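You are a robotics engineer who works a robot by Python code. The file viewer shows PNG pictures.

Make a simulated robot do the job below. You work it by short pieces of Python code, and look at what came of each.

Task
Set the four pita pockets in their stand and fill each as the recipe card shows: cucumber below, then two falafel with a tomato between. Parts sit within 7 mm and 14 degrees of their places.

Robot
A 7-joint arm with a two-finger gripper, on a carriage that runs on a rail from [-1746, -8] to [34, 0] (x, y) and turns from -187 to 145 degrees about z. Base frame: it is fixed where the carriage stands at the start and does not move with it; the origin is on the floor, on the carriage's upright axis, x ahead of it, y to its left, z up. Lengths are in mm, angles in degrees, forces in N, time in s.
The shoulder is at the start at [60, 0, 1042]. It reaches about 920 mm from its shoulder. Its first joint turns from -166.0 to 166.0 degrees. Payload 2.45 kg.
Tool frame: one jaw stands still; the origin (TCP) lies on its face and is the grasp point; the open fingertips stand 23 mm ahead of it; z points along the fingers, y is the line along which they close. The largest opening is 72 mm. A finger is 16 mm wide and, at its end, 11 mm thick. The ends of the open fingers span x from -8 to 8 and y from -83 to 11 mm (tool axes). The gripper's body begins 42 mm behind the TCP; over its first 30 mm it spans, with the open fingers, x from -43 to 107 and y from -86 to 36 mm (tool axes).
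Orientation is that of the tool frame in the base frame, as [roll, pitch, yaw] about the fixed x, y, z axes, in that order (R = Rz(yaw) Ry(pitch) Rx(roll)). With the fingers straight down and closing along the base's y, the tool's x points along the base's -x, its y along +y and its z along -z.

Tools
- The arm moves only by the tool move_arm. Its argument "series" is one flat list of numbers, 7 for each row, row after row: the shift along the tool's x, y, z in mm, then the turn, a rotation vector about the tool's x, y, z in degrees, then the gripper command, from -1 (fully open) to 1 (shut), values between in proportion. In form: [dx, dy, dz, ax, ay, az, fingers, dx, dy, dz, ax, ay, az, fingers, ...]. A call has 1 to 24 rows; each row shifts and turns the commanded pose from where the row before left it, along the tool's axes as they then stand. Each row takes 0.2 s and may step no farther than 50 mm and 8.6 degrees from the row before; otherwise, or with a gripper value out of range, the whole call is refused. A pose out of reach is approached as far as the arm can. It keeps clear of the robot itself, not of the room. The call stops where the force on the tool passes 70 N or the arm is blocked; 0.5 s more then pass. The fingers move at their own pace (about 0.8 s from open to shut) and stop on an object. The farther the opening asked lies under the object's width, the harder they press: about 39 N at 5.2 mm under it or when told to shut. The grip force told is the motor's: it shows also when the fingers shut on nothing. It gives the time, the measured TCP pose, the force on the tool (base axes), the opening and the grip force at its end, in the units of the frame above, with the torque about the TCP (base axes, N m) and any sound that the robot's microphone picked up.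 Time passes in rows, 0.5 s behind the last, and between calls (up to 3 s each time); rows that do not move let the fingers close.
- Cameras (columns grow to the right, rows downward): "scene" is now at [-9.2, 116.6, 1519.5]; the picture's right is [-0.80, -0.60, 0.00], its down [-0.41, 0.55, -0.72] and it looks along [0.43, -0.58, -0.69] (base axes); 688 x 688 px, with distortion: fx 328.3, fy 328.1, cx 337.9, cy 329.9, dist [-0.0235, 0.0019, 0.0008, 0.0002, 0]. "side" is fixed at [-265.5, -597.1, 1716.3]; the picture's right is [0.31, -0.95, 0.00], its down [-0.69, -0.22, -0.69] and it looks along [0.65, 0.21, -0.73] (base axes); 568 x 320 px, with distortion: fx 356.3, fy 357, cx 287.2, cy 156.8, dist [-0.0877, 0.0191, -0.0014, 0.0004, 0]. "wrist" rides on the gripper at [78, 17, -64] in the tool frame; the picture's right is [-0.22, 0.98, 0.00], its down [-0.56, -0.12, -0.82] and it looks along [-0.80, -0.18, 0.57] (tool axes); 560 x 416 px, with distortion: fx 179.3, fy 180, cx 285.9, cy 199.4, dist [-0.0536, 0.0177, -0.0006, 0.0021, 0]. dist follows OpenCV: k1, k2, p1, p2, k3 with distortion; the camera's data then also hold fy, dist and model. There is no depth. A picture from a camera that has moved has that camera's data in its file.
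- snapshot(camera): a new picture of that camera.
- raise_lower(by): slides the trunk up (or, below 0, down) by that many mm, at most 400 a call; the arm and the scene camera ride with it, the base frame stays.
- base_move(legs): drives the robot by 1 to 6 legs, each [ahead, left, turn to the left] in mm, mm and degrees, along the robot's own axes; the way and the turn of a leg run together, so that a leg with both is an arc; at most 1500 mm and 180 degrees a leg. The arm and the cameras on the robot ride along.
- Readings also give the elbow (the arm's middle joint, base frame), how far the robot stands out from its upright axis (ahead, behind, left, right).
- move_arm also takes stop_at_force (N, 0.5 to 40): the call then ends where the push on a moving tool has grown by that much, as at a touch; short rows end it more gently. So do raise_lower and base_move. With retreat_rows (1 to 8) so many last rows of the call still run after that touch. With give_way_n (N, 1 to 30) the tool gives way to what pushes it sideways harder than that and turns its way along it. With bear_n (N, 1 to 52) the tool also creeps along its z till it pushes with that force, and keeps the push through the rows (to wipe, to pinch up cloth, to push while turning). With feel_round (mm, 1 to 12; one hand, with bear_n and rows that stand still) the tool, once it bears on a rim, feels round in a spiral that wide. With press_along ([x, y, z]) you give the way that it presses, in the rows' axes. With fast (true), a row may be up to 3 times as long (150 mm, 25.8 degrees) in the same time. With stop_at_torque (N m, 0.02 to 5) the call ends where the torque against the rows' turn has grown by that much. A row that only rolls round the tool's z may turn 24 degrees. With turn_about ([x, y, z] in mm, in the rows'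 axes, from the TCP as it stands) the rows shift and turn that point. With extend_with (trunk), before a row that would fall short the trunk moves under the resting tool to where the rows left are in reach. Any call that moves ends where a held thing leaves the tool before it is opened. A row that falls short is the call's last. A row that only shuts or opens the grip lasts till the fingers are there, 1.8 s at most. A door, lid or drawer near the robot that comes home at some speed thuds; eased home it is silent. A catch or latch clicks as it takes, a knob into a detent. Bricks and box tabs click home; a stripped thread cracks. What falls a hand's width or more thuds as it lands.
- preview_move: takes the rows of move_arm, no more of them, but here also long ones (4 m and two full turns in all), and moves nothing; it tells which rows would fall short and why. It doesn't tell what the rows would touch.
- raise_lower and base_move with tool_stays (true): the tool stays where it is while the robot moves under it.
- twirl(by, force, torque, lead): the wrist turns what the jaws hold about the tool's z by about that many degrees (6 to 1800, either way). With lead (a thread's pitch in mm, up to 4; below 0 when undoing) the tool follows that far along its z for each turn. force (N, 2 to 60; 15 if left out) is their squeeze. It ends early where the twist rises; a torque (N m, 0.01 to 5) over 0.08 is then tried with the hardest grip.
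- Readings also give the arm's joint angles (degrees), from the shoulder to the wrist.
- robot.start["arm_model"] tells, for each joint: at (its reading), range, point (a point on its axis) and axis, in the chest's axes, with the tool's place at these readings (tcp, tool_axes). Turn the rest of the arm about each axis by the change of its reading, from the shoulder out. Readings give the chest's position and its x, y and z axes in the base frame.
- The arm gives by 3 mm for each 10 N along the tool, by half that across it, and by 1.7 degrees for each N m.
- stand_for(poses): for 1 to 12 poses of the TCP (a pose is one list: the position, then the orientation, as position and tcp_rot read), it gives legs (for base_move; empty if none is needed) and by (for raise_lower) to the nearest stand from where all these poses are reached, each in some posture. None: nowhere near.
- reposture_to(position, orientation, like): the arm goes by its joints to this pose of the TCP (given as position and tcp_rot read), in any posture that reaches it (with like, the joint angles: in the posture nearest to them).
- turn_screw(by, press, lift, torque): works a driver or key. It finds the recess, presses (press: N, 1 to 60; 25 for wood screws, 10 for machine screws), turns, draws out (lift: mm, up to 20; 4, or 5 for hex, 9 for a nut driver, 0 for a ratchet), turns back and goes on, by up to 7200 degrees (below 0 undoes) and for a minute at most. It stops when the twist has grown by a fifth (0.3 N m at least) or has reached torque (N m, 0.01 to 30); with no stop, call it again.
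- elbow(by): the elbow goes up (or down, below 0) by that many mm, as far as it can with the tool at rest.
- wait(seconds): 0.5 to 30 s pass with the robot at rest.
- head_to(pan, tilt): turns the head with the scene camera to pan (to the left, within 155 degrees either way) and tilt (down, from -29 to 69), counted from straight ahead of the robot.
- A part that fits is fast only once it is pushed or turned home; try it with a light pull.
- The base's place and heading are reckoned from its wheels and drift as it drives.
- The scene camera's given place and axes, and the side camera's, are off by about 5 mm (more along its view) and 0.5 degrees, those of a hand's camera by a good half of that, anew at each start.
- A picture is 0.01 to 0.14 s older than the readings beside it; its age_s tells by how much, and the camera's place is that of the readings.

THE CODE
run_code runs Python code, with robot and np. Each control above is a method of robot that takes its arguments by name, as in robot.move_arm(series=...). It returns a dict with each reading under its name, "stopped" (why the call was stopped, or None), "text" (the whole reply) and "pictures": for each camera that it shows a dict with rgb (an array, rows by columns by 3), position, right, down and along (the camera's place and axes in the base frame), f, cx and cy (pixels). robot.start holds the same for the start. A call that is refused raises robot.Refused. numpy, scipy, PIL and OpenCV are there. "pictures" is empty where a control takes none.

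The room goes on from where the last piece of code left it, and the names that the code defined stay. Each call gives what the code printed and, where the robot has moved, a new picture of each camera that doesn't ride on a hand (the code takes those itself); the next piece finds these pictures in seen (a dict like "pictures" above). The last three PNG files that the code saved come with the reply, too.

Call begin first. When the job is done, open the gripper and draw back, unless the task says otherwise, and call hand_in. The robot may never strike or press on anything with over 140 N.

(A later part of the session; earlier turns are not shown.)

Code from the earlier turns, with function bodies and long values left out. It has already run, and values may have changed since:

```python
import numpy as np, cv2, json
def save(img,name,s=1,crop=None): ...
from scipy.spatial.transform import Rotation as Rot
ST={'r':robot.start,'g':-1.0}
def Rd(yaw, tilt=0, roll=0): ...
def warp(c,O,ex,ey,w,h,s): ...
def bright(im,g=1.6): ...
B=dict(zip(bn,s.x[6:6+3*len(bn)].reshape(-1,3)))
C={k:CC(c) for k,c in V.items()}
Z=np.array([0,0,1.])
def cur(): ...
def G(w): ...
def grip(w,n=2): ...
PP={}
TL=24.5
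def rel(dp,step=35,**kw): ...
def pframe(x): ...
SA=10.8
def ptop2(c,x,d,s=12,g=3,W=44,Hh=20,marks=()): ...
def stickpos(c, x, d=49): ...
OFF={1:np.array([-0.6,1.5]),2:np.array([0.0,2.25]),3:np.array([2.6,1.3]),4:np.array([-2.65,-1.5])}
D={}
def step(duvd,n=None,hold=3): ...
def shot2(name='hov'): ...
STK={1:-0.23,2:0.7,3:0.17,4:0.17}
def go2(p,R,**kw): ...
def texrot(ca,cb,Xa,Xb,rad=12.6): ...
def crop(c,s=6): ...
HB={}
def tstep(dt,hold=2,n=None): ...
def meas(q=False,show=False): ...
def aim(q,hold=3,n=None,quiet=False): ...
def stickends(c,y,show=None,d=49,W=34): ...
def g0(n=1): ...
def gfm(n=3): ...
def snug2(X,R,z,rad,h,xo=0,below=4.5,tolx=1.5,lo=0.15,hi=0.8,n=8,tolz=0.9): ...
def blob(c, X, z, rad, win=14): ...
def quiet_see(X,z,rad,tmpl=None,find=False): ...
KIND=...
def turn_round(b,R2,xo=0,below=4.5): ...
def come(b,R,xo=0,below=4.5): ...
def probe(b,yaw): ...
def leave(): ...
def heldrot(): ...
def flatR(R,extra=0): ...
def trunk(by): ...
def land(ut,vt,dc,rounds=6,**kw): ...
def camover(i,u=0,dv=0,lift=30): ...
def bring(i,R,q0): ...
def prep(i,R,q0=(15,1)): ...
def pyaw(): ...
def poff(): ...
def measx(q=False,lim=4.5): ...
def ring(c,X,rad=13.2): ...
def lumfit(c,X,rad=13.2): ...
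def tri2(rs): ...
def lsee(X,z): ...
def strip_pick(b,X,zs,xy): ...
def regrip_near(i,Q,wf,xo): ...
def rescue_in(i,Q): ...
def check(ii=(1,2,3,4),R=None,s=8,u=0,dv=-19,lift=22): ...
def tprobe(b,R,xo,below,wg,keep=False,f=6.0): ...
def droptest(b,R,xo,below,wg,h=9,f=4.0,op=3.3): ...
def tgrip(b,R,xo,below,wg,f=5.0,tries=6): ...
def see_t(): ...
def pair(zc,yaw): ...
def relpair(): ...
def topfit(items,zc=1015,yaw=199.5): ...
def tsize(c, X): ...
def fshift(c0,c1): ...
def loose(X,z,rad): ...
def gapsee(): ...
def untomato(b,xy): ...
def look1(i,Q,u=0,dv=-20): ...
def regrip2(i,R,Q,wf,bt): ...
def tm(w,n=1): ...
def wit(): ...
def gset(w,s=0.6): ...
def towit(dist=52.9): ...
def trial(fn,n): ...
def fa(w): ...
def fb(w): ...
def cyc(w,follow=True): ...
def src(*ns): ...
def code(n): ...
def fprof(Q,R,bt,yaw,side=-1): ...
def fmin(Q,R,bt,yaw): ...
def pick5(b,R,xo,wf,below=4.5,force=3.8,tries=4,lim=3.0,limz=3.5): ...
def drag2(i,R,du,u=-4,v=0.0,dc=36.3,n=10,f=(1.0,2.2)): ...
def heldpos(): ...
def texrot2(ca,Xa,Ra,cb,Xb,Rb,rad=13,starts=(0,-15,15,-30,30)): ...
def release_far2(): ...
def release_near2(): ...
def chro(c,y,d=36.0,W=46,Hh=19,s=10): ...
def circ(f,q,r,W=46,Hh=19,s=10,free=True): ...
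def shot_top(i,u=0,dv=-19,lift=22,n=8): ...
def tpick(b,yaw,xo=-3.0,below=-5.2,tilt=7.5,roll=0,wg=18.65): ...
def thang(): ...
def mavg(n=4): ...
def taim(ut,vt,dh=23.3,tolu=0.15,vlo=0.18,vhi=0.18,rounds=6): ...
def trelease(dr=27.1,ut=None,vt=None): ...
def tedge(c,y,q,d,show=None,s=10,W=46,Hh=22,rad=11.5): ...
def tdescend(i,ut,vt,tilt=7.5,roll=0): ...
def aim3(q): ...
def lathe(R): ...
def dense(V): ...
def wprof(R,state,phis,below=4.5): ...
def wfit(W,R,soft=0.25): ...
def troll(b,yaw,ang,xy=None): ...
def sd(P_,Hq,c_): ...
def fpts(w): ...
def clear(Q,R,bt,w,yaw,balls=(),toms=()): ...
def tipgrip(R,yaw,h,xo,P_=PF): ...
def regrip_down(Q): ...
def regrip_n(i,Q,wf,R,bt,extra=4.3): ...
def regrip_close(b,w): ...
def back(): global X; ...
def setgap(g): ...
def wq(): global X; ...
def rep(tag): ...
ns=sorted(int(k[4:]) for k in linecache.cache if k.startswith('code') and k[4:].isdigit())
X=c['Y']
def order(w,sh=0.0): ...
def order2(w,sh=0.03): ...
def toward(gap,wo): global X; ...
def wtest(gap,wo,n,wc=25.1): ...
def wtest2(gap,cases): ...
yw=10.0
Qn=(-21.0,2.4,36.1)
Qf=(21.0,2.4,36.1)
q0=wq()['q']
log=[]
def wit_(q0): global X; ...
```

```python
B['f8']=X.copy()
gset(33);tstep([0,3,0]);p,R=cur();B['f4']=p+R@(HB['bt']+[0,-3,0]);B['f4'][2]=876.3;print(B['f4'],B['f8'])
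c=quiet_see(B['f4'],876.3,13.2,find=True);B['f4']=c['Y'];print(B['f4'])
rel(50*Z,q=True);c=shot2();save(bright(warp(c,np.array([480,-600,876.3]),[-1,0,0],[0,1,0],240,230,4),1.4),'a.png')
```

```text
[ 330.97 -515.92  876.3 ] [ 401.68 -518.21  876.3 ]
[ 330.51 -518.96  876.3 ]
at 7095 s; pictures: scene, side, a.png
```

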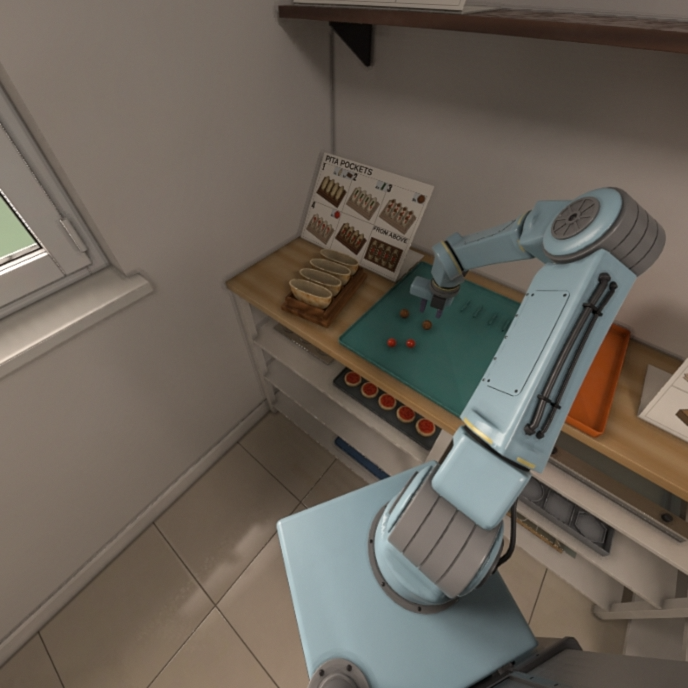

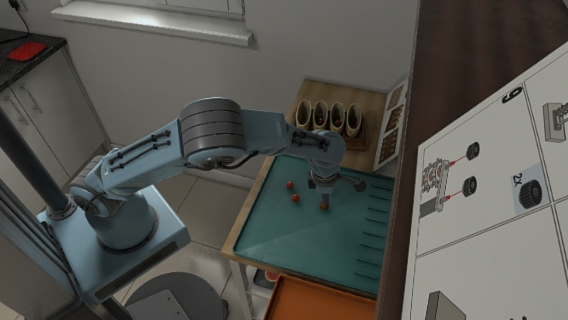

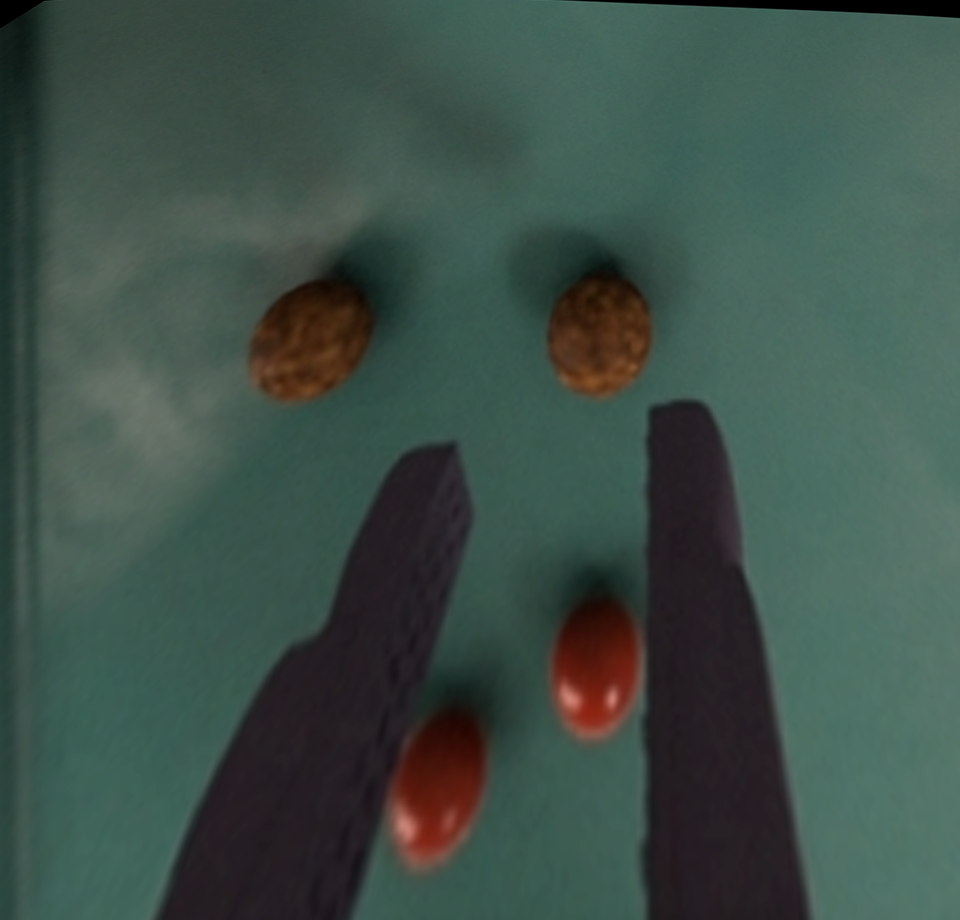

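```python
_WP={}
def hyp(R,soft=0.25):
    if R not in _WP:
        g=np.arange(0,360,1.0);L=[]
        for st in (0,32.1,61.9,90):
            w=wprof(R,st,g);L.append(w-soft*(w-w[0]))
        _WP[R]=np.array(L)
    return _WP[R]
def post(W,R,sig=0.17):
    Wp=hyp(R);ys=np.round(list(W)).astype(int);ws=np.array(list(W.values()));ph=np.arange(180)
    pr=Wp[:,(ys[None]-ph[:,None])%360];e=pr-ws;e=e-0.6*e.mean(2,keepdims=True)*(len(ys)>3)
    L=np.exp(-2.0*np.log1p((e/sig)**2/3).sum(2));L*=np.array([0.5,1,1,1])[:,None];return L/L.sum()
def ascan(b,y0=280,W=None,nmax=9,lo=165,hi=325):
    R=13.2 if b[0]=='f' else 11.5;W={} if W is None else W;Wp=hyp(R);ph=np.arange(180);y=y0
    for k in range(nmax):
        if W:
            P_=post(W,R);st,p=np.unravel_index(P_.argmax(),P_.shape)
            per=45 if st==0 else 180;near=np.abs((ph-p+per/2)%per-per/2)<=3.5
            conf=P_[0][near].sum() if st==0 else P_[1:][:,near].sum()
            if conf>0.9 and len(W)>=4:break
            cand=np.array([c for c in range(lo,hi) if min(abs(c-y_) for y_ in W)>=3]);pr=Wp[:,(cand[None]-ph[:,None])%360];m=(P_[...,None]*pr).sum((0,1));v=(P_[...,None]*(pr-m)**2).sum((0,1))
            y=int(cand[np.argmax(np.sqrt(v)*(1-0.002*np.abs(cand-y)))])
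        try: W[y]=probe(b,y)
        except AssertionError as e: print(y,'fit failed',e);y+=7
    P_=post(W,R);st,p=np.unravel_index(P_.argmax(),P_.shape);print(b,'state',(0,32,62,90)[st],'flat',p%45 if st==0 else p,'P(state)',P_.sum(1).round(2),wfit(W,R),B[b].round(1));return W
come('f4',Rd(280));W4_=ascan('f4')
rel(45*Z,q=True);go2(cur()[0],Rd(280));come('f8',Rd(280));W8_=ascan('f8')
```

```text
yaw 280 width 25.51 before [ -0.  -13.4  20.4] after [ -0.7 -12.9  20.4]
  yaw 201 width 24.08 before [ -0.7 -14.   20. ] after [ -1.  -12.7  20. ]
  yaw 251 width 25.00 before [  0.  -13.7  20.3] after [  0.5 -13.   20.3]
  yaw 237 width 24.94 before [  0.9 -13.7  20. ] after [  0.6 -12.9  20. ]
  yaw 225 width 24.11 before [ -0.9 -13.6  20. ] after [ -0.9 -12.6  20. ]
  yaw 167 width 24.14 before [  1.1 -13.3  20.1] after [  2.  -12.1  20.2]
f4 state 90 flat 16 P(state) [0. 0. 0. 1.] [(0, 172, np.float64(0.45)), (32.1, 115, np.float64(0.46)), (61.9, 51, np.float64(0.63)), (90, 16, np.float64(0.15))] [ 324.9 -511.1  876.3]
  yaw 280 width 25.02 before [  1.  -13.8  19.9] after [  1.2 -12.8  19.9]
  yaw 216 width 25.43 before [  0.1 -13.3  20. ] after [ -0.2 -13.3  20. ]
  yaw 175 width 23.65 before [  0.5 -13.3  19.9] after [  0.2 -12.2  19.9]
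Traceback (most recent call last):
  File "code429", line 23, in ascan
    try: W[y]=probe(b,y)
              ~~~~~^^^^^
  File "code161", line 46, in probe
    K=KIND[b[0]];R=Rd(yaw);turn_round(b,R);c0=snug2(B[b],R,K['z'],K['rad'],K['h'],lo=0.1,hi=1.0)
                           ~~~~~~~~~~^^^^^
  File "code161", line 39, in turn_round
    if ang>0.3:reorient(R2,pt=bt,n=int(np.ceil(ang/4)),hold=1)
               ~~~~~~~~^^^^^^^^^^^^^^^^^^^^^^^^^^^^^^^^^^^^^^^
  File "code113", line 7, in reorient
    r=robot.move_arm(series=flat(rows+[[0,0,0,0,0,0,ST['g']]]*hold));ST['r']=r;ST['p']=pb;ST['R']=Rb
Refused: series must be a list of 7 to 168 entries
at 7177 s; pictures: scene, side
```

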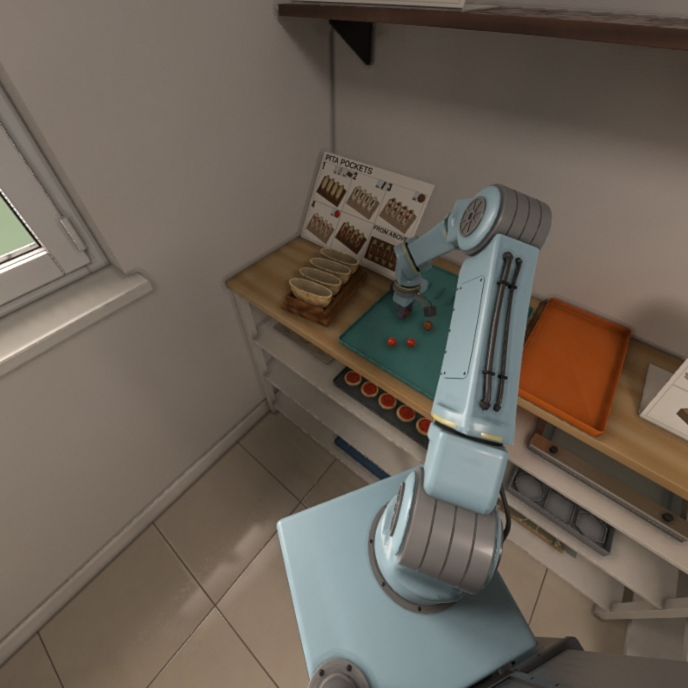

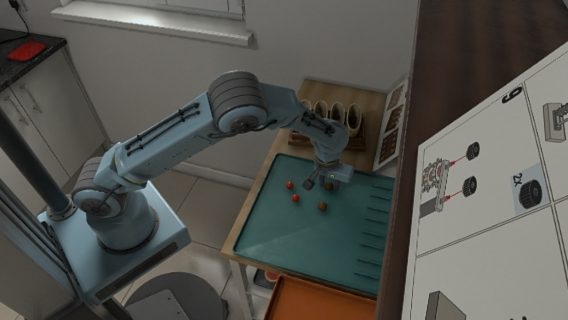

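```python
_tr0=turn_round
def turn_round(b,R2,xo=0,below=4.5):
    R=cur()[1];rv=Rot.from_matrix(R2@R.T).as_rotvec();n=int(np.ceil(np.degrees(np.linalg.norm(rv))/80))
    for k in range(1,n): _tr0(b,Rot.from_rotvec(rv*k/n).as_matrix()@R,xo,below)
    _tr0(b,R2,xo,below)
W8_={280:25.02,216:25.43,175:23.65}
W8_[170]=probe('f8',170)
W8_=ascan('f8',170,W8_,nmax=4,hi=270)
print(ST['r']['joint angles'])
```

```text
yaw 170 width 24.47 before [ -0.1 -13.8  20. ] after [ -0.4 -12.4  20. ]
  yaw 226 width 25.29 before [ -0.5 -13.9  20.1] after [ -0.  -13.4  20. ]
  yaw 178 width 24.09 before [ -0.1 -13.3  19.9] after [  1.2 -12.4  19.9]
  yaw 205 width 24.98 before [ -1.8 -14.4  19.9] after [ -0.9 -13.   19.9]
  yaw 253 width 25.33 before [  0.9 -13.6  19.9] after [  0.4 -13.7  19.8]
f8 state 62 flat 175 P(state) [0.   0.   0.72 0.28] [(0, 131, np.float64(0.67)), (32.1, 0, np.float64(0.45)), (61.9, 175, np.float64(0.2)), (90, 148, np.float64(0.23))] [ 404.5 -506.4  876.3]
[49.0, 55.7, 37.3, 92.0, -57.6, 55.9, -112.2]
at 7216 s; pictures: scene, side
```

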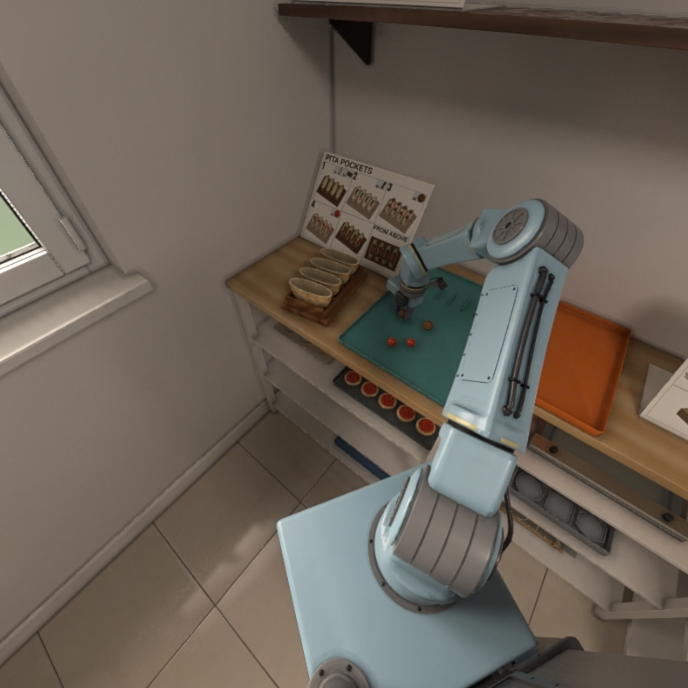

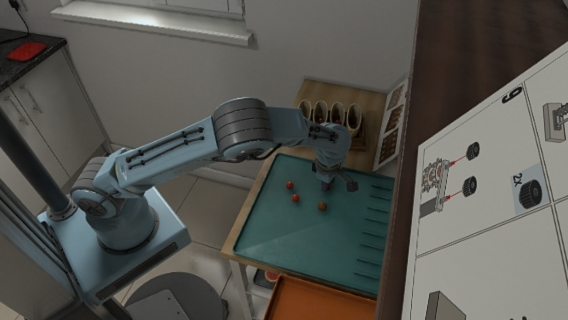

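```python
def pick6(b,R,xo,wf,below=4.5,force=3.4,tries=5,lim=3.0,limz=3.5,gmax=5.0):
    K=KIND[b[0]];turn_round(b,R,xo,below);cr=quiet_see(B[b],K['z'],K['rad']);B[b]=cr['Y']
    for k in range(tries):
        c0=snug2(B[b],R,K['z'],K['rad'],wf/2+0.63,xo=xo,below=below,tolx=0.55,lo=0.0,hi=0.6,n=14,tolz=0.6)
        ST['g']=G(wf-force/7.5);g0(4);gf=gfm(5);c2=quiet_see(c0['Y'],K['z'],K['rad'],tmpl=c0['r'])
        r0=texrot(cr,c0,cr['Y'],c0['Y'],13)[0];r2=texrot(c0,c2,c0['Y'],c2['Y'],13)[0];rt,cc=texrot(cr,c2,cr['Y'],c2['Y'],13)
        wn=wf-force/7.5+gf/7.5
        print('gf %.1f width %.2f'%(gf,wn),ST['r']['width'],'before',c0['q'].round(2),r0,'held',c2['q'].round(2),r2,'total',rt,cc)
        if 1.8<gf<gmax and abs(r2[0])<lim and abs(r2[1])<3 and abs(rt[2])<limz and abs(c2['q'][0]-xo)<1.1:break
        wf=wn if gf>0.8 else wf-0.7;ST['g']=G(wn+4.2);g0(4);c3=quiet_see(c2['Y'],K['z'],K['rad']);r3=texrot(cr,c3,cr['Y'],c3['Y'],13);print('   let go',c3['q'].round(2),r3);B[b]=c3['Y']
        if abs(r3[0][2])>3:
            R=Rot.from_euler('z',-r3[0][2],degrees=True).as_matrix()@R;print('   hand follows');ST['g']=G(K['wo']+1);g0(3);turn_round(b,R,xo,below)
    else: raise Exception('no clean grip')
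    q=c2['q'];HB.update(c=c2,bt=np.array([q[0],0.65*-(wn/2+0.63)+0.35*(q[1]-0.3),q[2]]),w=wn,hq=c2['q'],b=b,rot=r2,rt=rt,Rpick=R,cr=cr);p,R1=c2['tcp'];d=R1.T@(c2['Y']-c2['position']);HB['dir']=d/np.linalg.norm(d);print('bt',HB['bt'])
    return np.hstack([crop(cr),crop(c2)])
print(ST['r']['trunk travel left (down, up)'])
im=pick6('f8',Rd(152.6,7.5,13),xo=-2.2,wf=25.4,below=3.5,lim=3.2);save(im,'a.png')
```

```text
[-556.0, 34.0]
gf 1.7 width 25.17 25.7 before [ -2.08 -13.57  20.97] [ 0.6 -0.2  0.4] held [ -1.84 -12.65  20.79] [-0.3  0.1 -1. ] total [ 0.3 -0.1 -0.5] 0.88
   let go [ -1.85 -12.75  20.81] (array([ 0.3, -0.2, -0.5]), 0.89)
gf 2.7 width 25.07 25.3 before [ -1.83 -13.64  21.07] [ 0.7 -0.5 -0.5] held [ -2.16 -12.56  20.77] [ 0.8 -0.5 -1.1] total [ 1.4 -1.  -1.5] 0.87
bt [ -2.16 -13.06  20.77]
at 7236 s; pictures: scene, side, a.png
```

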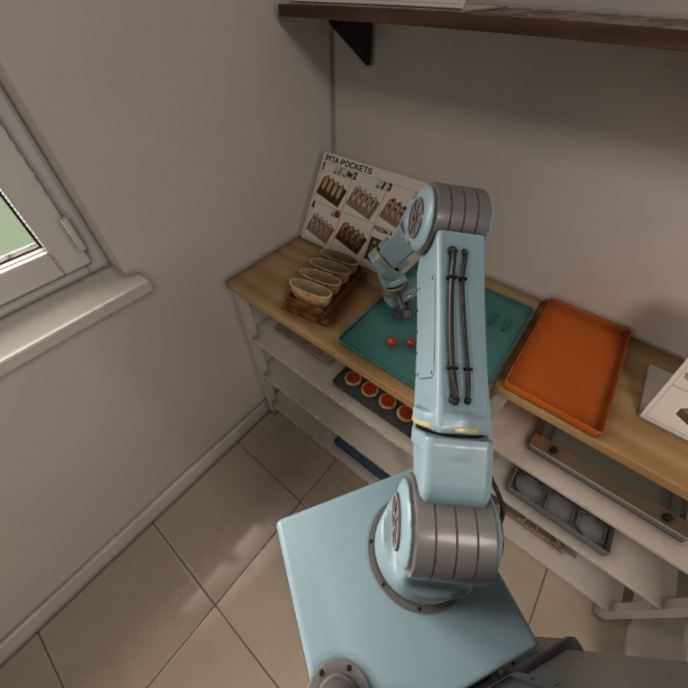

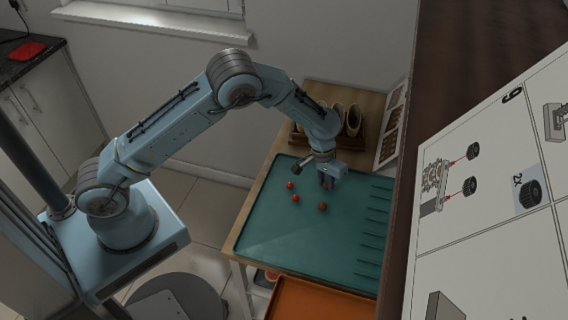

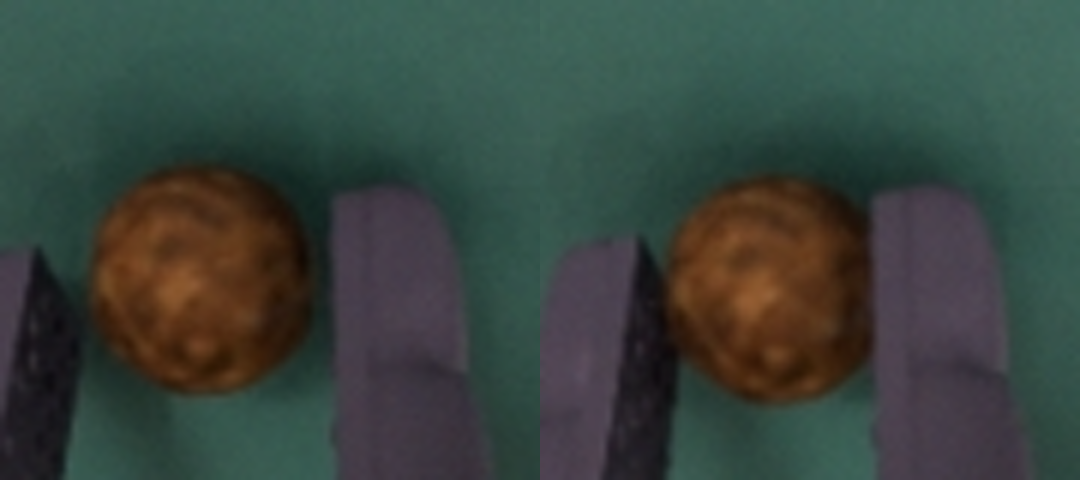

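```python
WS=[]
_meas0=meas
def meas(q=False,show=False):
    WS.append(ST['r']['width']);return _meas0(q=q,show=show)
HB['rot']=0.5*(HB['rot']+HB['rt'])
rel(10*Z,step=5,q=True);rel(40*Z,q=True)
trunk(ST['r']['trunk travel left (down, up)'][1]-16)
R=flatR(Rd(270+PP[1][3],7.5,13))
c,y,e=prep(1,R);print(y,ST['r']['joint angles'],ST['r']['trunk travel left (down, up)'])
save(ptop2(c,y,49,marks=[(0,0)]),'a.png')
```

```text
turn in grip (array([-0.7, -0.3, -0.7]), 0.85) 2.4
fit 0.15 48 [   4.3  -17.8 -110.7]
stick [-25.4  21.   -2.2] [-2.2 -0.5 46.  13.8]
[ 630.09 -366.    947.02   10.     -0.01    0.02] [19.6, 53.5, 43.0, 85.5, -62.8, 52.3, -105.4] [-574.0, 16.0]
at 7250 s; pictures: scene, side, a.png
```

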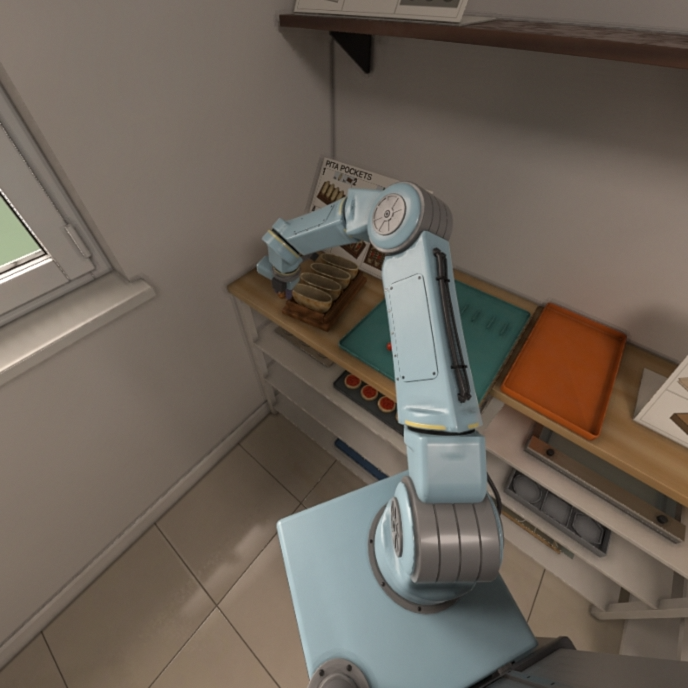

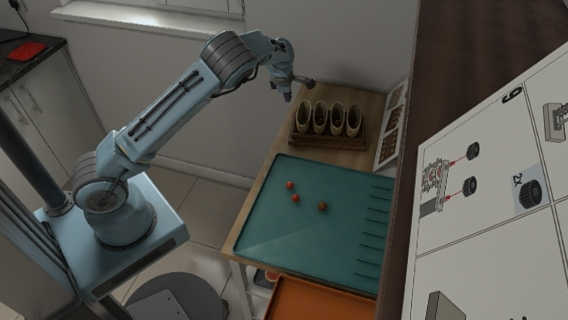

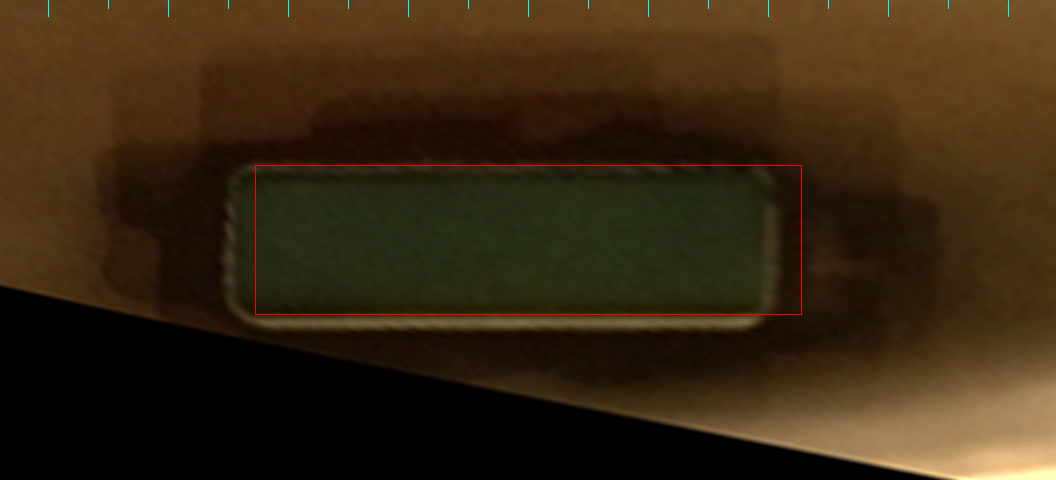

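```python
c,y,e=drag2(1,R,3.2,u=-3,f=(0.8,1.6))
save(ptop2(c,y,49,marks=[(0,0)]),'a.png');print(y,OFF[1],PP[1],np.mean(WS))
```

```text
turn in grip (array([-0.4, -0.3, -0.9]), 0.83) 2.4
  aim [-3.25  0.   33.  ] ball [-4.18  0.35 33.25] F [0.09, -0.19, -0.19] pita [0.17 0.71] yaw -1.17 roll [-0.2 -0.1]
  ball [-4.16  0.5  35.74] F [0.14, 0.49, 1.84] pita [0.14 0.65] yaw -1.19 roll [-0.3 -0.1]
  ball [-3.92  0.11 35.96] F [-0.35, 0.5, 2.41] pita [0.25 0.42] yaw -0.91 roll [-0.2 -0. ]
  ball [-2.58 -0.48 35.65] F [-0.08, 0.35, 0.29] pita [0.18 0.66] yaw -1.12 roll [-0.4 -0.1]
  ball [-2.63 -0.32 35.85] F [0.17, -0.01, 1.99] pita [0.22 0.63] yaw -1.09 roll [-0.3 -0. ]
  ball [-1.74  0.97 35.72] F [-0.57, -0.14, 0.63] pita [0.32 0.73] yaw -1.03 roll [-0.4 -0. ]
  ball [-0.95  1.17 35.84] F [-0.22, -0.4, 2.27] pita [0.29 0.98] yaw -1.20 roll [-0.3 -0.1]
turn in grip (array([ 0.6,  2.7, -0.8]), 0.81) 2.3
fit 0.13 52 [  -1.7  -18.9 -112.9]
stick [-23.3   23.    -0.15] [-0.2  0.1 46.  13.8]
[ 630.58 -364.43  945.5    10.16    0.03   -0.01] [0.43 0.75] [ 631.69 -365.23  944.6     9.72    0.      0.  ] 25.300000000000004
at 7273 s; pictures: scene, side, a.png
```

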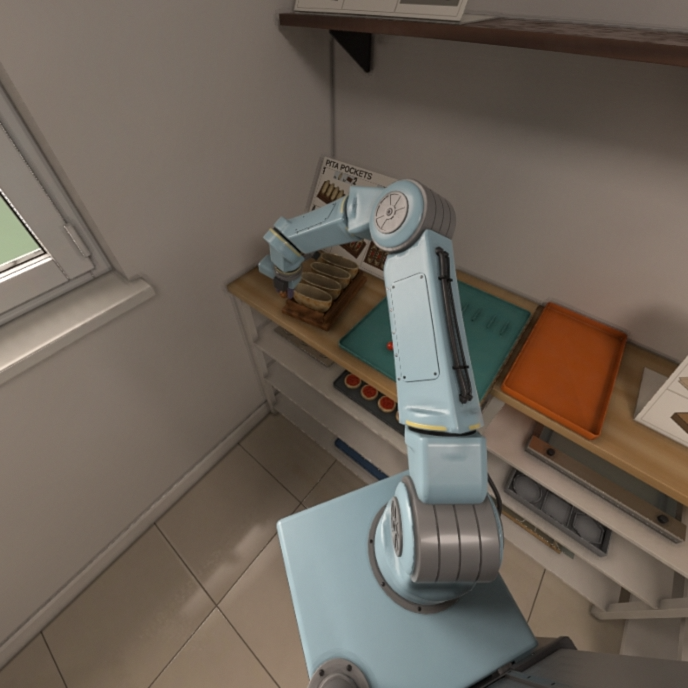

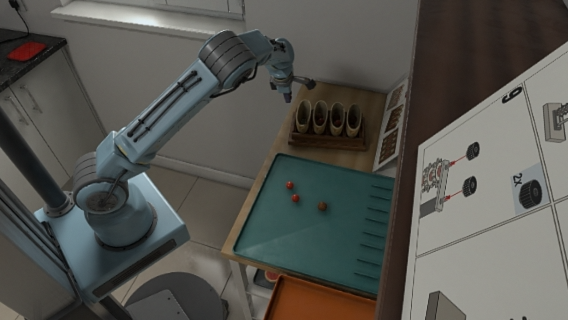

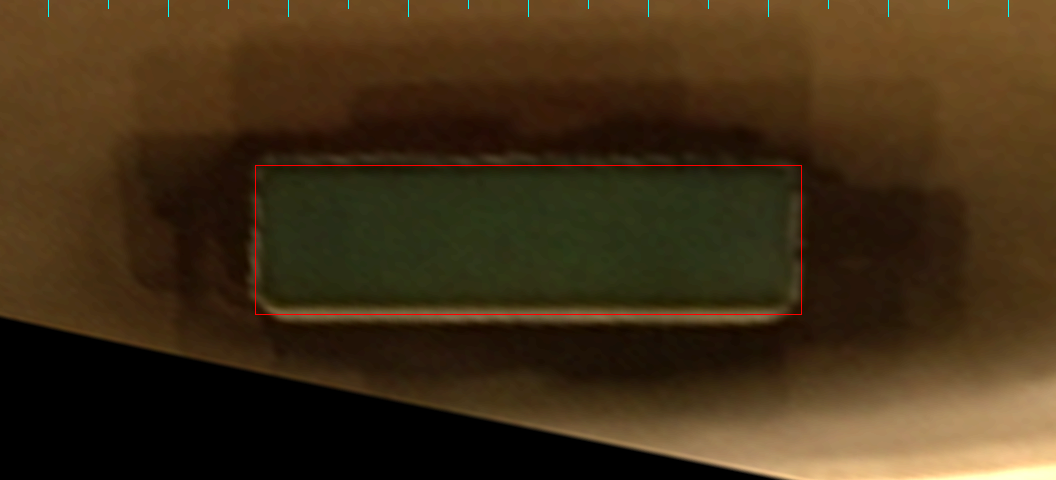

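```python
STK[1]=-0.15
R0_=Rd(270+PP[1][3],7.5,13)
for ky in (0,-1.5,-2.7):
    R_=R0_@Rot.from_euler('xy',[-1.2,ky],degrees=True).as_matrix();print(ky,clear((21,2.4,36.1),R_,HB['bt'],28.9,PP[1][3]))
best=max((0,-1.5,-2.7),key=lambda ky:clear((21,2.4,36.1),R0_@Rot.from_euler('xy',[-1.2,ky],degrees=True).as_matrix(),HB['bt'],28.9,PP[1][3])['movrim']-0.25*ky)
R=R0_@Rot.from_euler('xy',[-1.2,best],degrees=True).as_matrix();print(best,ST['r']['trunk travel left (down, up)'])
def descend(i,R,ut,vt,lim=3.6):
    zt=pframe(PP[i])[1].T@R[:,2];zt=zt/zt[2]
    path=lambda d:np.array([ut,vt,36])+(d-36)*np.array([zt[0]*0.4,0,1])-[0,np.sign(vt)*0.5*(d<30),0]
    c=bring(i,R,path(-40)[:2]);assert np.abs(HB['rot2']).max()<lim
    for d in (-8,8,20,27,31): aim(path(d),quiet=d<27)
ut=STK[1]+21.35
descend(1,R,ut,1.8)
land(ut,2.8,35.8,tolu=.15,vlo=.3,vhi=.3)
print(clear(D['tx'],C['hov']['tcp'][1],HB['bt'],28.9,D['x'][3]),ST['r']['trunk travel left (down, up)'],np.mean(WS),gfm(3))
```

```text
0 {'fixtip': 6.9, 'fixrim': 4.2, 'movtip': 1.2, 'movrim': -0.8}
-1.5 {'fixtip': 6.8, 'fixrim': 5.4, 'movtip': 1.2, 'movrim': -0.1}
-2.7 {'fixtip': 6.8, 'fixrim': 6.3, 'movtip': 1.2, 'movrim': 0.5}
-2.7 [-573.0, 17.0]
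turn in grip (array([ 0.7,  2.7, -0.9]), 0.8) 1.9
  aim [20.45  1.3  27.  ] ball [20.13  1.29 26.54] F [-0.01, -0.08, -0.35] pita [0.2  0.71] yaw -1.27 roll [-0.3 -0.1]
  aim [20.78  1.8  31.  ] ball [21.39  2.06 30.44] F [0.07, -0.25, 0.01] pita [0.19 0.72] yaw -1.15 roll [-0.2 -0.1]
down after 21 [21.41  3.16 37.85] F [-0.25, -0.14, 0.2] pita [0.29 3.52] yaw 3.59 roll [-0.2 -0.1]
down after 8 [21.1   2.6  37.27] F [-0.16, 0.04, 0.11] pita [0.25 3.41] yaw 3.77 roll [-0.4 -0.1]
down after 0 [21.49  2.69 38.45] F [-0.1, 0.26, 0.43] pita [0.31 3.47] yaw 3.64 roll [-0.4 -0. ]
down after 36 [21.21  2.98 37.82] F [0.12, -0.2, -0.11] pita [0.37 3.46] yaw 3.75 roll [-0.4 -0. ]
down after 0 [21.4  3.1 38.9] F [0.04, 0.01, -0.39] pita [0.33 3.48] yaw 3.66 roll [-0.3 -0.1]
down after 8 [21.35  2.65 37.46] F [0.03, -0.19, -0.02] pita [0.29 3.43] yaw 3.74 roll [-0.4 -0. ]
Traceback (most recent call last):
  File "code434", line 14, in <module>
    land(ut,2.8,35.8,tolu=.15,vlo=.3,vhi=.3)
    ~~~~^^^^^^^^^^^^^^^^^^^^^^^^^^^^^^^^^^^^
  File "code180", line 15, in land
    raise Exception('not landed')
Exception: not landed
at 7410 s; pictures: scene, side
```

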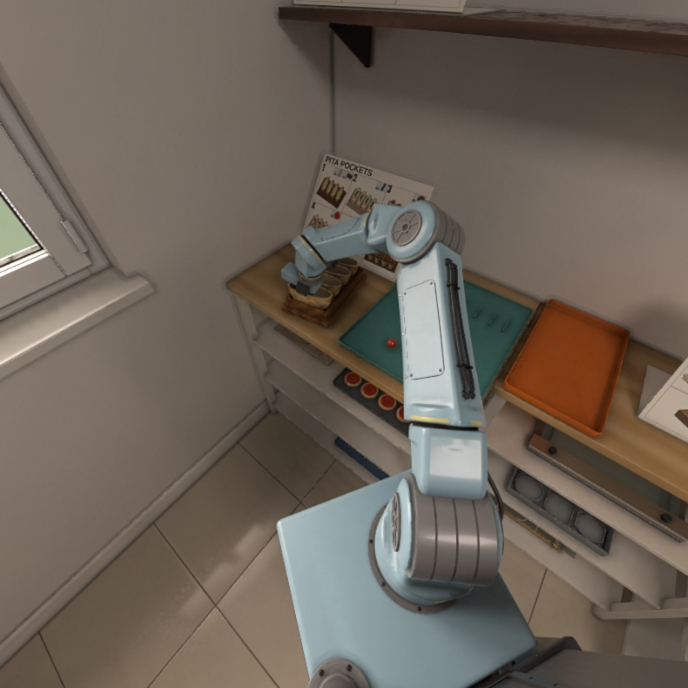

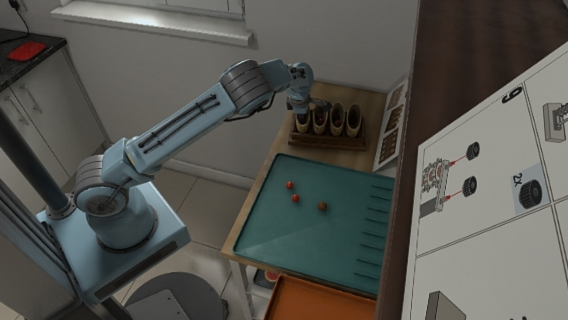

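```python
print(ST['r']['width'],gfm(3),(1-ST['g'])*36,WS[-5:],D['tx'])
c=shot2();save(cv2.resize(bright(c['rgb'],2.0)[60:260,130:380],None,fx=4,fy=4,interpolation=cv2.INTER_CUBIC),'a.png')
print(np.round(WS,1))
```

```text
24.8 0.19999999999999998 24.72 [24.8, 24.8, 24.8, 24.8, 24.8] [21.35  2.65 37.46]
[25.3 25.3 25.3 25.3 25.3 25.3 25.3 25.3 25.3 25.3 25.3 25.3 25.3 25.3 25.3 25.3 25.3 25.3 25.3 25.3 25.3 25.3 25.3 25.3 25.3 25.3 25.3 25.3 25.3 25.3 25.3
 25.3 25.3 25.3 25.3 25.3 25.3 25.3 25.3 25.3 24.8 24.8 24.8 24.8 24.8 24.8 24.8 24.8 24.8 24.8 24.8 24.8 24.8 24.8 24.8 24.8 24.8 24.8 24.8 24.8 24.8 24.8
 24.8 24.8 24.8 24.8 24.8 24.8 24.8 24.8 24.8 24.8 24.8 24.8 24.8 24.8 24.8 24.8 24.8 24.8 24.8 24.8 24.8 24.8 24.8 24.8 24.8 24.8 24.8 24.8 24.8 24.8 24.8
 24.8 24.8 24.8 24.8 24.8 24.8 24.8 24.8 24.8 24.8 24.8 24.8 24.8 24.8 24.8 24.8 24.8 24.8 24.8 24.8 24.8 24.8 24.8 24.8 24.8 24.8 24.8 24.8 24.8 24.8 24.8
 24.8 24.8 24.8 24.8 24.8 24.8 24.8 24.8]
at 7411 s; pictures: scene, side, a.png
```

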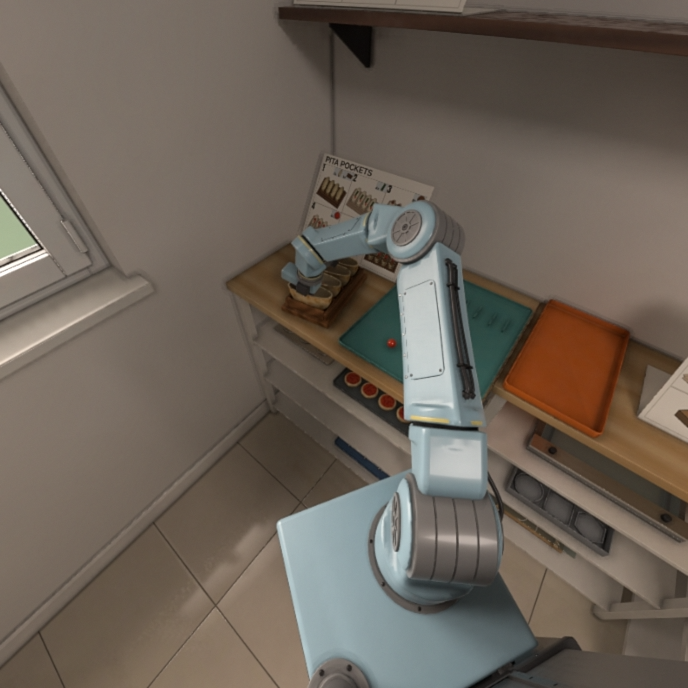

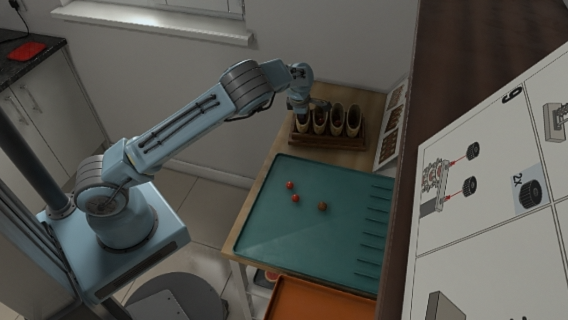

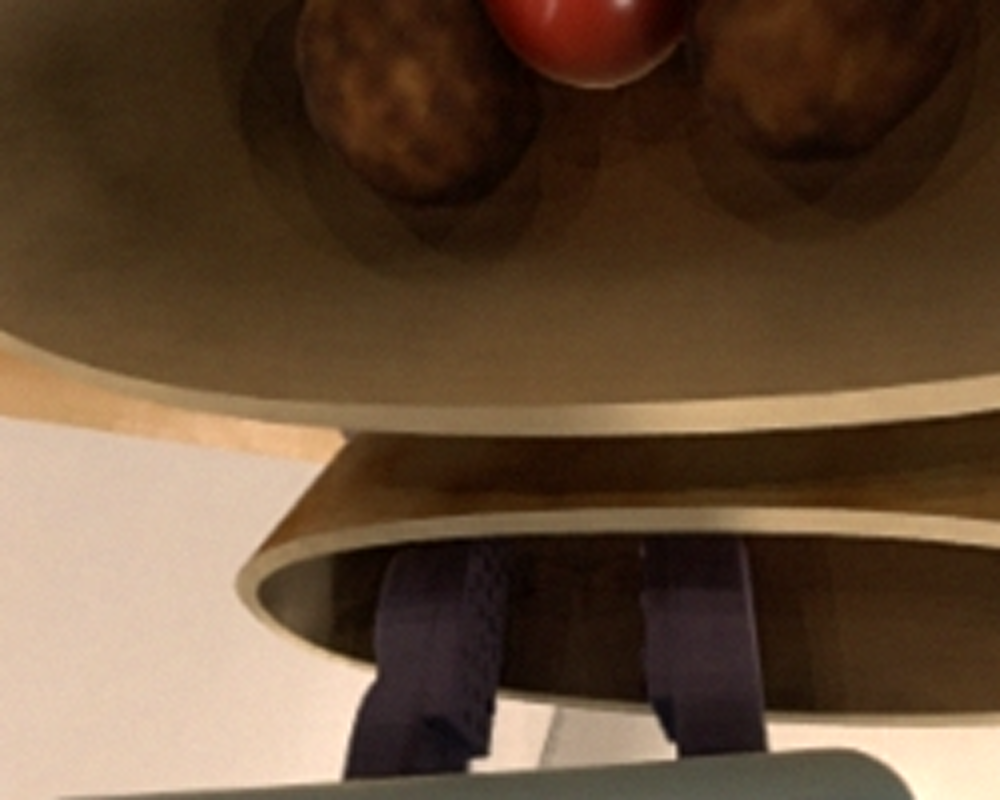

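```python
trunk(1.3);meas()
grip(21.5,4);meas();assert ST['r']['width']>22.5
trunk(4);meas();step([-4,-1.5,-25],n=5,hold=1);meas();leave()
print(OFF[1],PP[1]);c=heldrot();print(ST['r']['width'])
save(np.hstack([crop(HB['c']),cv2.resize(bright(c['rgb'],1.5)[95:175,235:325],None,fx=6,fy=6,interpolation=cv2.INTER_CUBIC)]),'a.png')
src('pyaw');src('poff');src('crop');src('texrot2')
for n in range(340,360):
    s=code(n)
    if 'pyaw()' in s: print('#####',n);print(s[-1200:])
```

```text
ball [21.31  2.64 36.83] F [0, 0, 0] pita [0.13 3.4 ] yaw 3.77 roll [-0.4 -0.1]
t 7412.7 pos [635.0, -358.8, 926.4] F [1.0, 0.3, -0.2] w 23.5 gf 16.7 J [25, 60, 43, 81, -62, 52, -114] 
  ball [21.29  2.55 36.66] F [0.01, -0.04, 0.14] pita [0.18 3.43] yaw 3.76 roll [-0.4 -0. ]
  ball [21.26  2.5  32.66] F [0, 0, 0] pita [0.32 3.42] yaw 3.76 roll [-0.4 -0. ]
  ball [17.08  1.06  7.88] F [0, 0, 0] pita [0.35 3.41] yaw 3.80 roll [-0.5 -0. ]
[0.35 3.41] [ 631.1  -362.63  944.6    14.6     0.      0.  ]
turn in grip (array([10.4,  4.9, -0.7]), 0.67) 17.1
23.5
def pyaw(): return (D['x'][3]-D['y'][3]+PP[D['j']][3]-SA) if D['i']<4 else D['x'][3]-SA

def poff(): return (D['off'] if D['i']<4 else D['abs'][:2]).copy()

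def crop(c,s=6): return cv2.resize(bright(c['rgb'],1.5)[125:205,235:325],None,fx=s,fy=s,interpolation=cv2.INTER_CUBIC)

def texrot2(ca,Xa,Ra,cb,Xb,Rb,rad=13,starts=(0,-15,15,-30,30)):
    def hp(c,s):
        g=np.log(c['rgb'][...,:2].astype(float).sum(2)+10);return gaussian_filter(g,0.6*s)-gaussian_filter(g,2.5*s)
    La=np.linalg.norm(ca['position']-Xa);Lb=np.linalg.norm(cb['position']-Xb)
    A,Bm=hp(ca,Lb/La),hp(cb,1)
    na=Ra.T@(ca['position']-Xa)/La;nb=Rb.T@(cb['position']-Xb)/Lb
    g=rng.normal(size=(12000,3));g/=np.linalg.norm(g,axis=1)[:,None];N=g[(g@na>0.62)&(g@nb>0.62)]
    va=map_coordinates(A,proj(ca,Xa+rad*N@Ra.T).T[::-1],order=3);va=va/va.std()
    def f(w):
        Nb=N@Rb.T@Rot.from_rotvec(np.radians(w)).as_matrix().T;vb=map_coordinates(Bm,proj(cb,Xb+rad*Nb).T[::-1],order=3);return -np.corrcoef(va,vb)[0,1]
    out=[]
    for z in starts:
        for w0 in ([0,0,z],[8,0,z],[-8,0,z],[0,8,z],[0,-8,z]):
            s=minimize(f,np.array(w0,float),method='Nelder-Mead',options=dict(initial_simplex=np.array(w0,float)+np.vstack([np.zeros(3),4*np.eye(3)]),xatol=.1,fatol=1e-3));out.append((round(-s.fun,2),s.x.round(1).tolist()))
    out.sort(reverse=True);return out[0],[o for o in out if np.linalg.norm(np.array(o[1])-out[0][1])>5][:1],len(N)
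at 7417 s; pictures: scene, side, a.png
```

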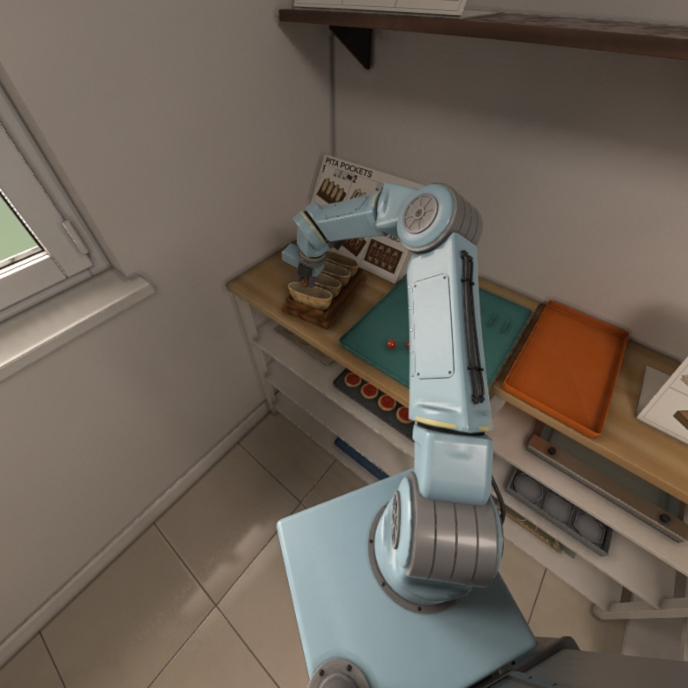

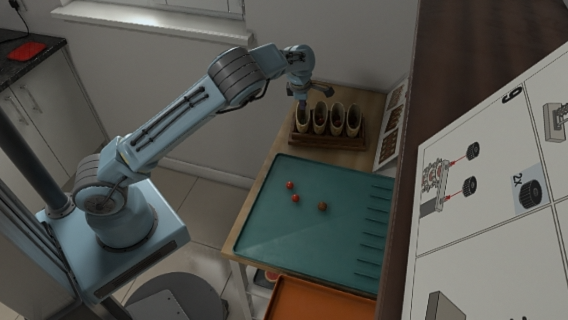

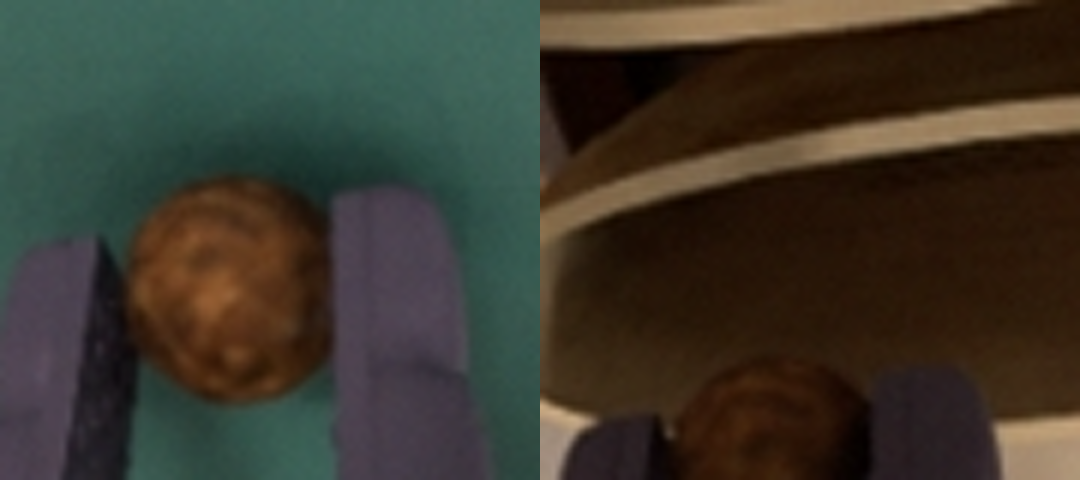

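```python
k=0
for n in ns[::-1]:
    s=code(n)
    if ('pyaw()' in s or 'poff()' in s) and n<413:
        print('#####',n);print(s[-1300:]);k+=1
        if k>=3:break
```

```text
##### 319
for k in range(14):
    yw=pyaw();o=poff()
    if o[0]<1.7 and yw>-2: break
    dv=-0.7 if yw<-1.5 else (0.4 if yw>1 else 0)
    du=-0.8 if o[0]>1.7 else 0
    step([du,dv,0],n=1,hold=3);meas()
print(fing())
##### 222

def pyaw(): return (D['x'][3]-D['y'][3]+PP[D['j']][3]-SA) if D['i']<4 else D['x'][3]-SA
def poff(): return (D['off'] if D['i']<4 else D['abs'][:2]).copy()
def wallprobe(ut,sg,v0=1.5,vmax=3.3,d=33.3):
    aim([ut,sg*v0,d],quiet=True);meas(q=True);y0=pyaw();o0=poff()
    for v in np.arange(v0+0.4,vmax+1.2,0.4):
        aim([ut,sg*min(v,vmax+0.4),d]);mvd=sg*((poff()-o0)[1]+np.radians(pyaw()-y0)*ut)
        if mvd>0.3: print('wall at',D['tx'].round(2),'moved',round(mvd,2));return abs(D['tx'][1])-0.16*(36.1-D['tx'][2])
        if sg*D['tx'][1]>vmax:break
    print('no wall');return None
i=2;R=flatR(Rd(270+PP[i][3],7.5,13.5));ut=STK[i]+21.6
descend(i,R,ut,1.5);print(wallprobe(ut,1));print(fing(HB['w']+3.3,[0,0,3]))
at 7417 s; pictures: none, as the robot has not moved
```

```python
HB['bt']=np.array([-2.5,-12.3,21.0]);HB['w']=23.7
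R=Rd(270+SA,5,12)
bring(1,R,(15,0))
for d in (-8,10,23): aim([17,-0.5,d],quiet=d<23)
for k in range(22):
    yw=pyaw();o=poff()
    if o[1]+np.radians(yw)*21<0.25: break
    step([0.1,-0.9 if o[1]>1.5 else -0.55,0],n=1,hold=3);meas()
step([-1,2.5,0],n=2);meas();step([-3,0,-20],n=4,hold=1);meas();leave();print(OFF[1],PP[1])
c,y=camover(1,u=-3,dv=-18,lift=26);e=stickends(c,y)[0];print('stick',e,stickpos(c,y))
```

```text
err [-0.92  1.07 -1.92] [-0.16  0.   -0.23]
turn in grip (array([10.6,  5. , -0.8]), 0.66) 16.8
  aim [17.  -0.5 23. ] ball [15.76 -0.37 21.71] F [0.15, -0.05, -0.16] pita [0.35 3.37] yaw 3.85 roll [-0.3 -0. ]
  ball [15.55 -2.46 22.51] F [0.11, -0.21, -0.16] pita [0.44 3.4 ] yaw 3.70 roll [-0.3 -0.1]
  ball [15.53 -2.52 21.5 ] F [-0.44, -0.15, -0.03] pita [0.42 3.4 ] yaw 3.75 roll [-0.3  0. ]
  ball [15.99 -3.39 21.54] F [0.17, -0.2, 0.0] pita [0.38 3.4 ] yaw 3.73 roll [-0.3 -0. ]
  ball [16.76 -4.77 21.72] F [0.08, 0.28, -0.26] pita [0.47 3.01] yaw 3.81 roll [-0.1  0.1]
  ball [16.01 -4.68 21.78] F [-0.06, 0.07, 0.08] pita [0.97 2.3 ] yaw 1.35 roll [0.3 0.1]
  ball [16.07 -4.74 21.7 ] F [-0.57, 0.1, 0.02] pita [0.98 2.41] yaw 1.17 roll [0.2 0.1]
  ball [16.54 -4.32 21.86] F [-0.15, -0.24, -0.16] pita [0.99 1.35] yaw 0.60 roll [ 1.3 -0. ]
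  ball [16.46 -4.35 21.81] F [-0.28, 0.4, -0.12] pita [1.06 1.4 ] yaw 0.42 roll [ 1.1 -0.1]
  ball [16.8  -4.11 21.45] F [-0.2, 0.02, -0.13] pita [1.59 0.38] yaw -2.20 roll [ 1.6 -0. ]
  ball [14.86 -4.55 21.1 ] F [-0.26, -0.42, -0.4] pita [1.74 2.46] yaw -2.67 roll [-0.2 -0. ]
  ball [11.73 -4.41  3.23] F [0, 0, 0] pita [1.82 2.44] yaw -2.64 roll [-0.3 -0. ]
[1.82 2.44] [ 632.73 -363.31  944.6     8.16    0.      0.  ]
fit 0.13 44 [  -2.5  -16.2 -109.5]
stick [-25.6   20.7   -2.45] [-2.4  0.4 46.  11.6]
at 7438 s; pictures: scene, side
```

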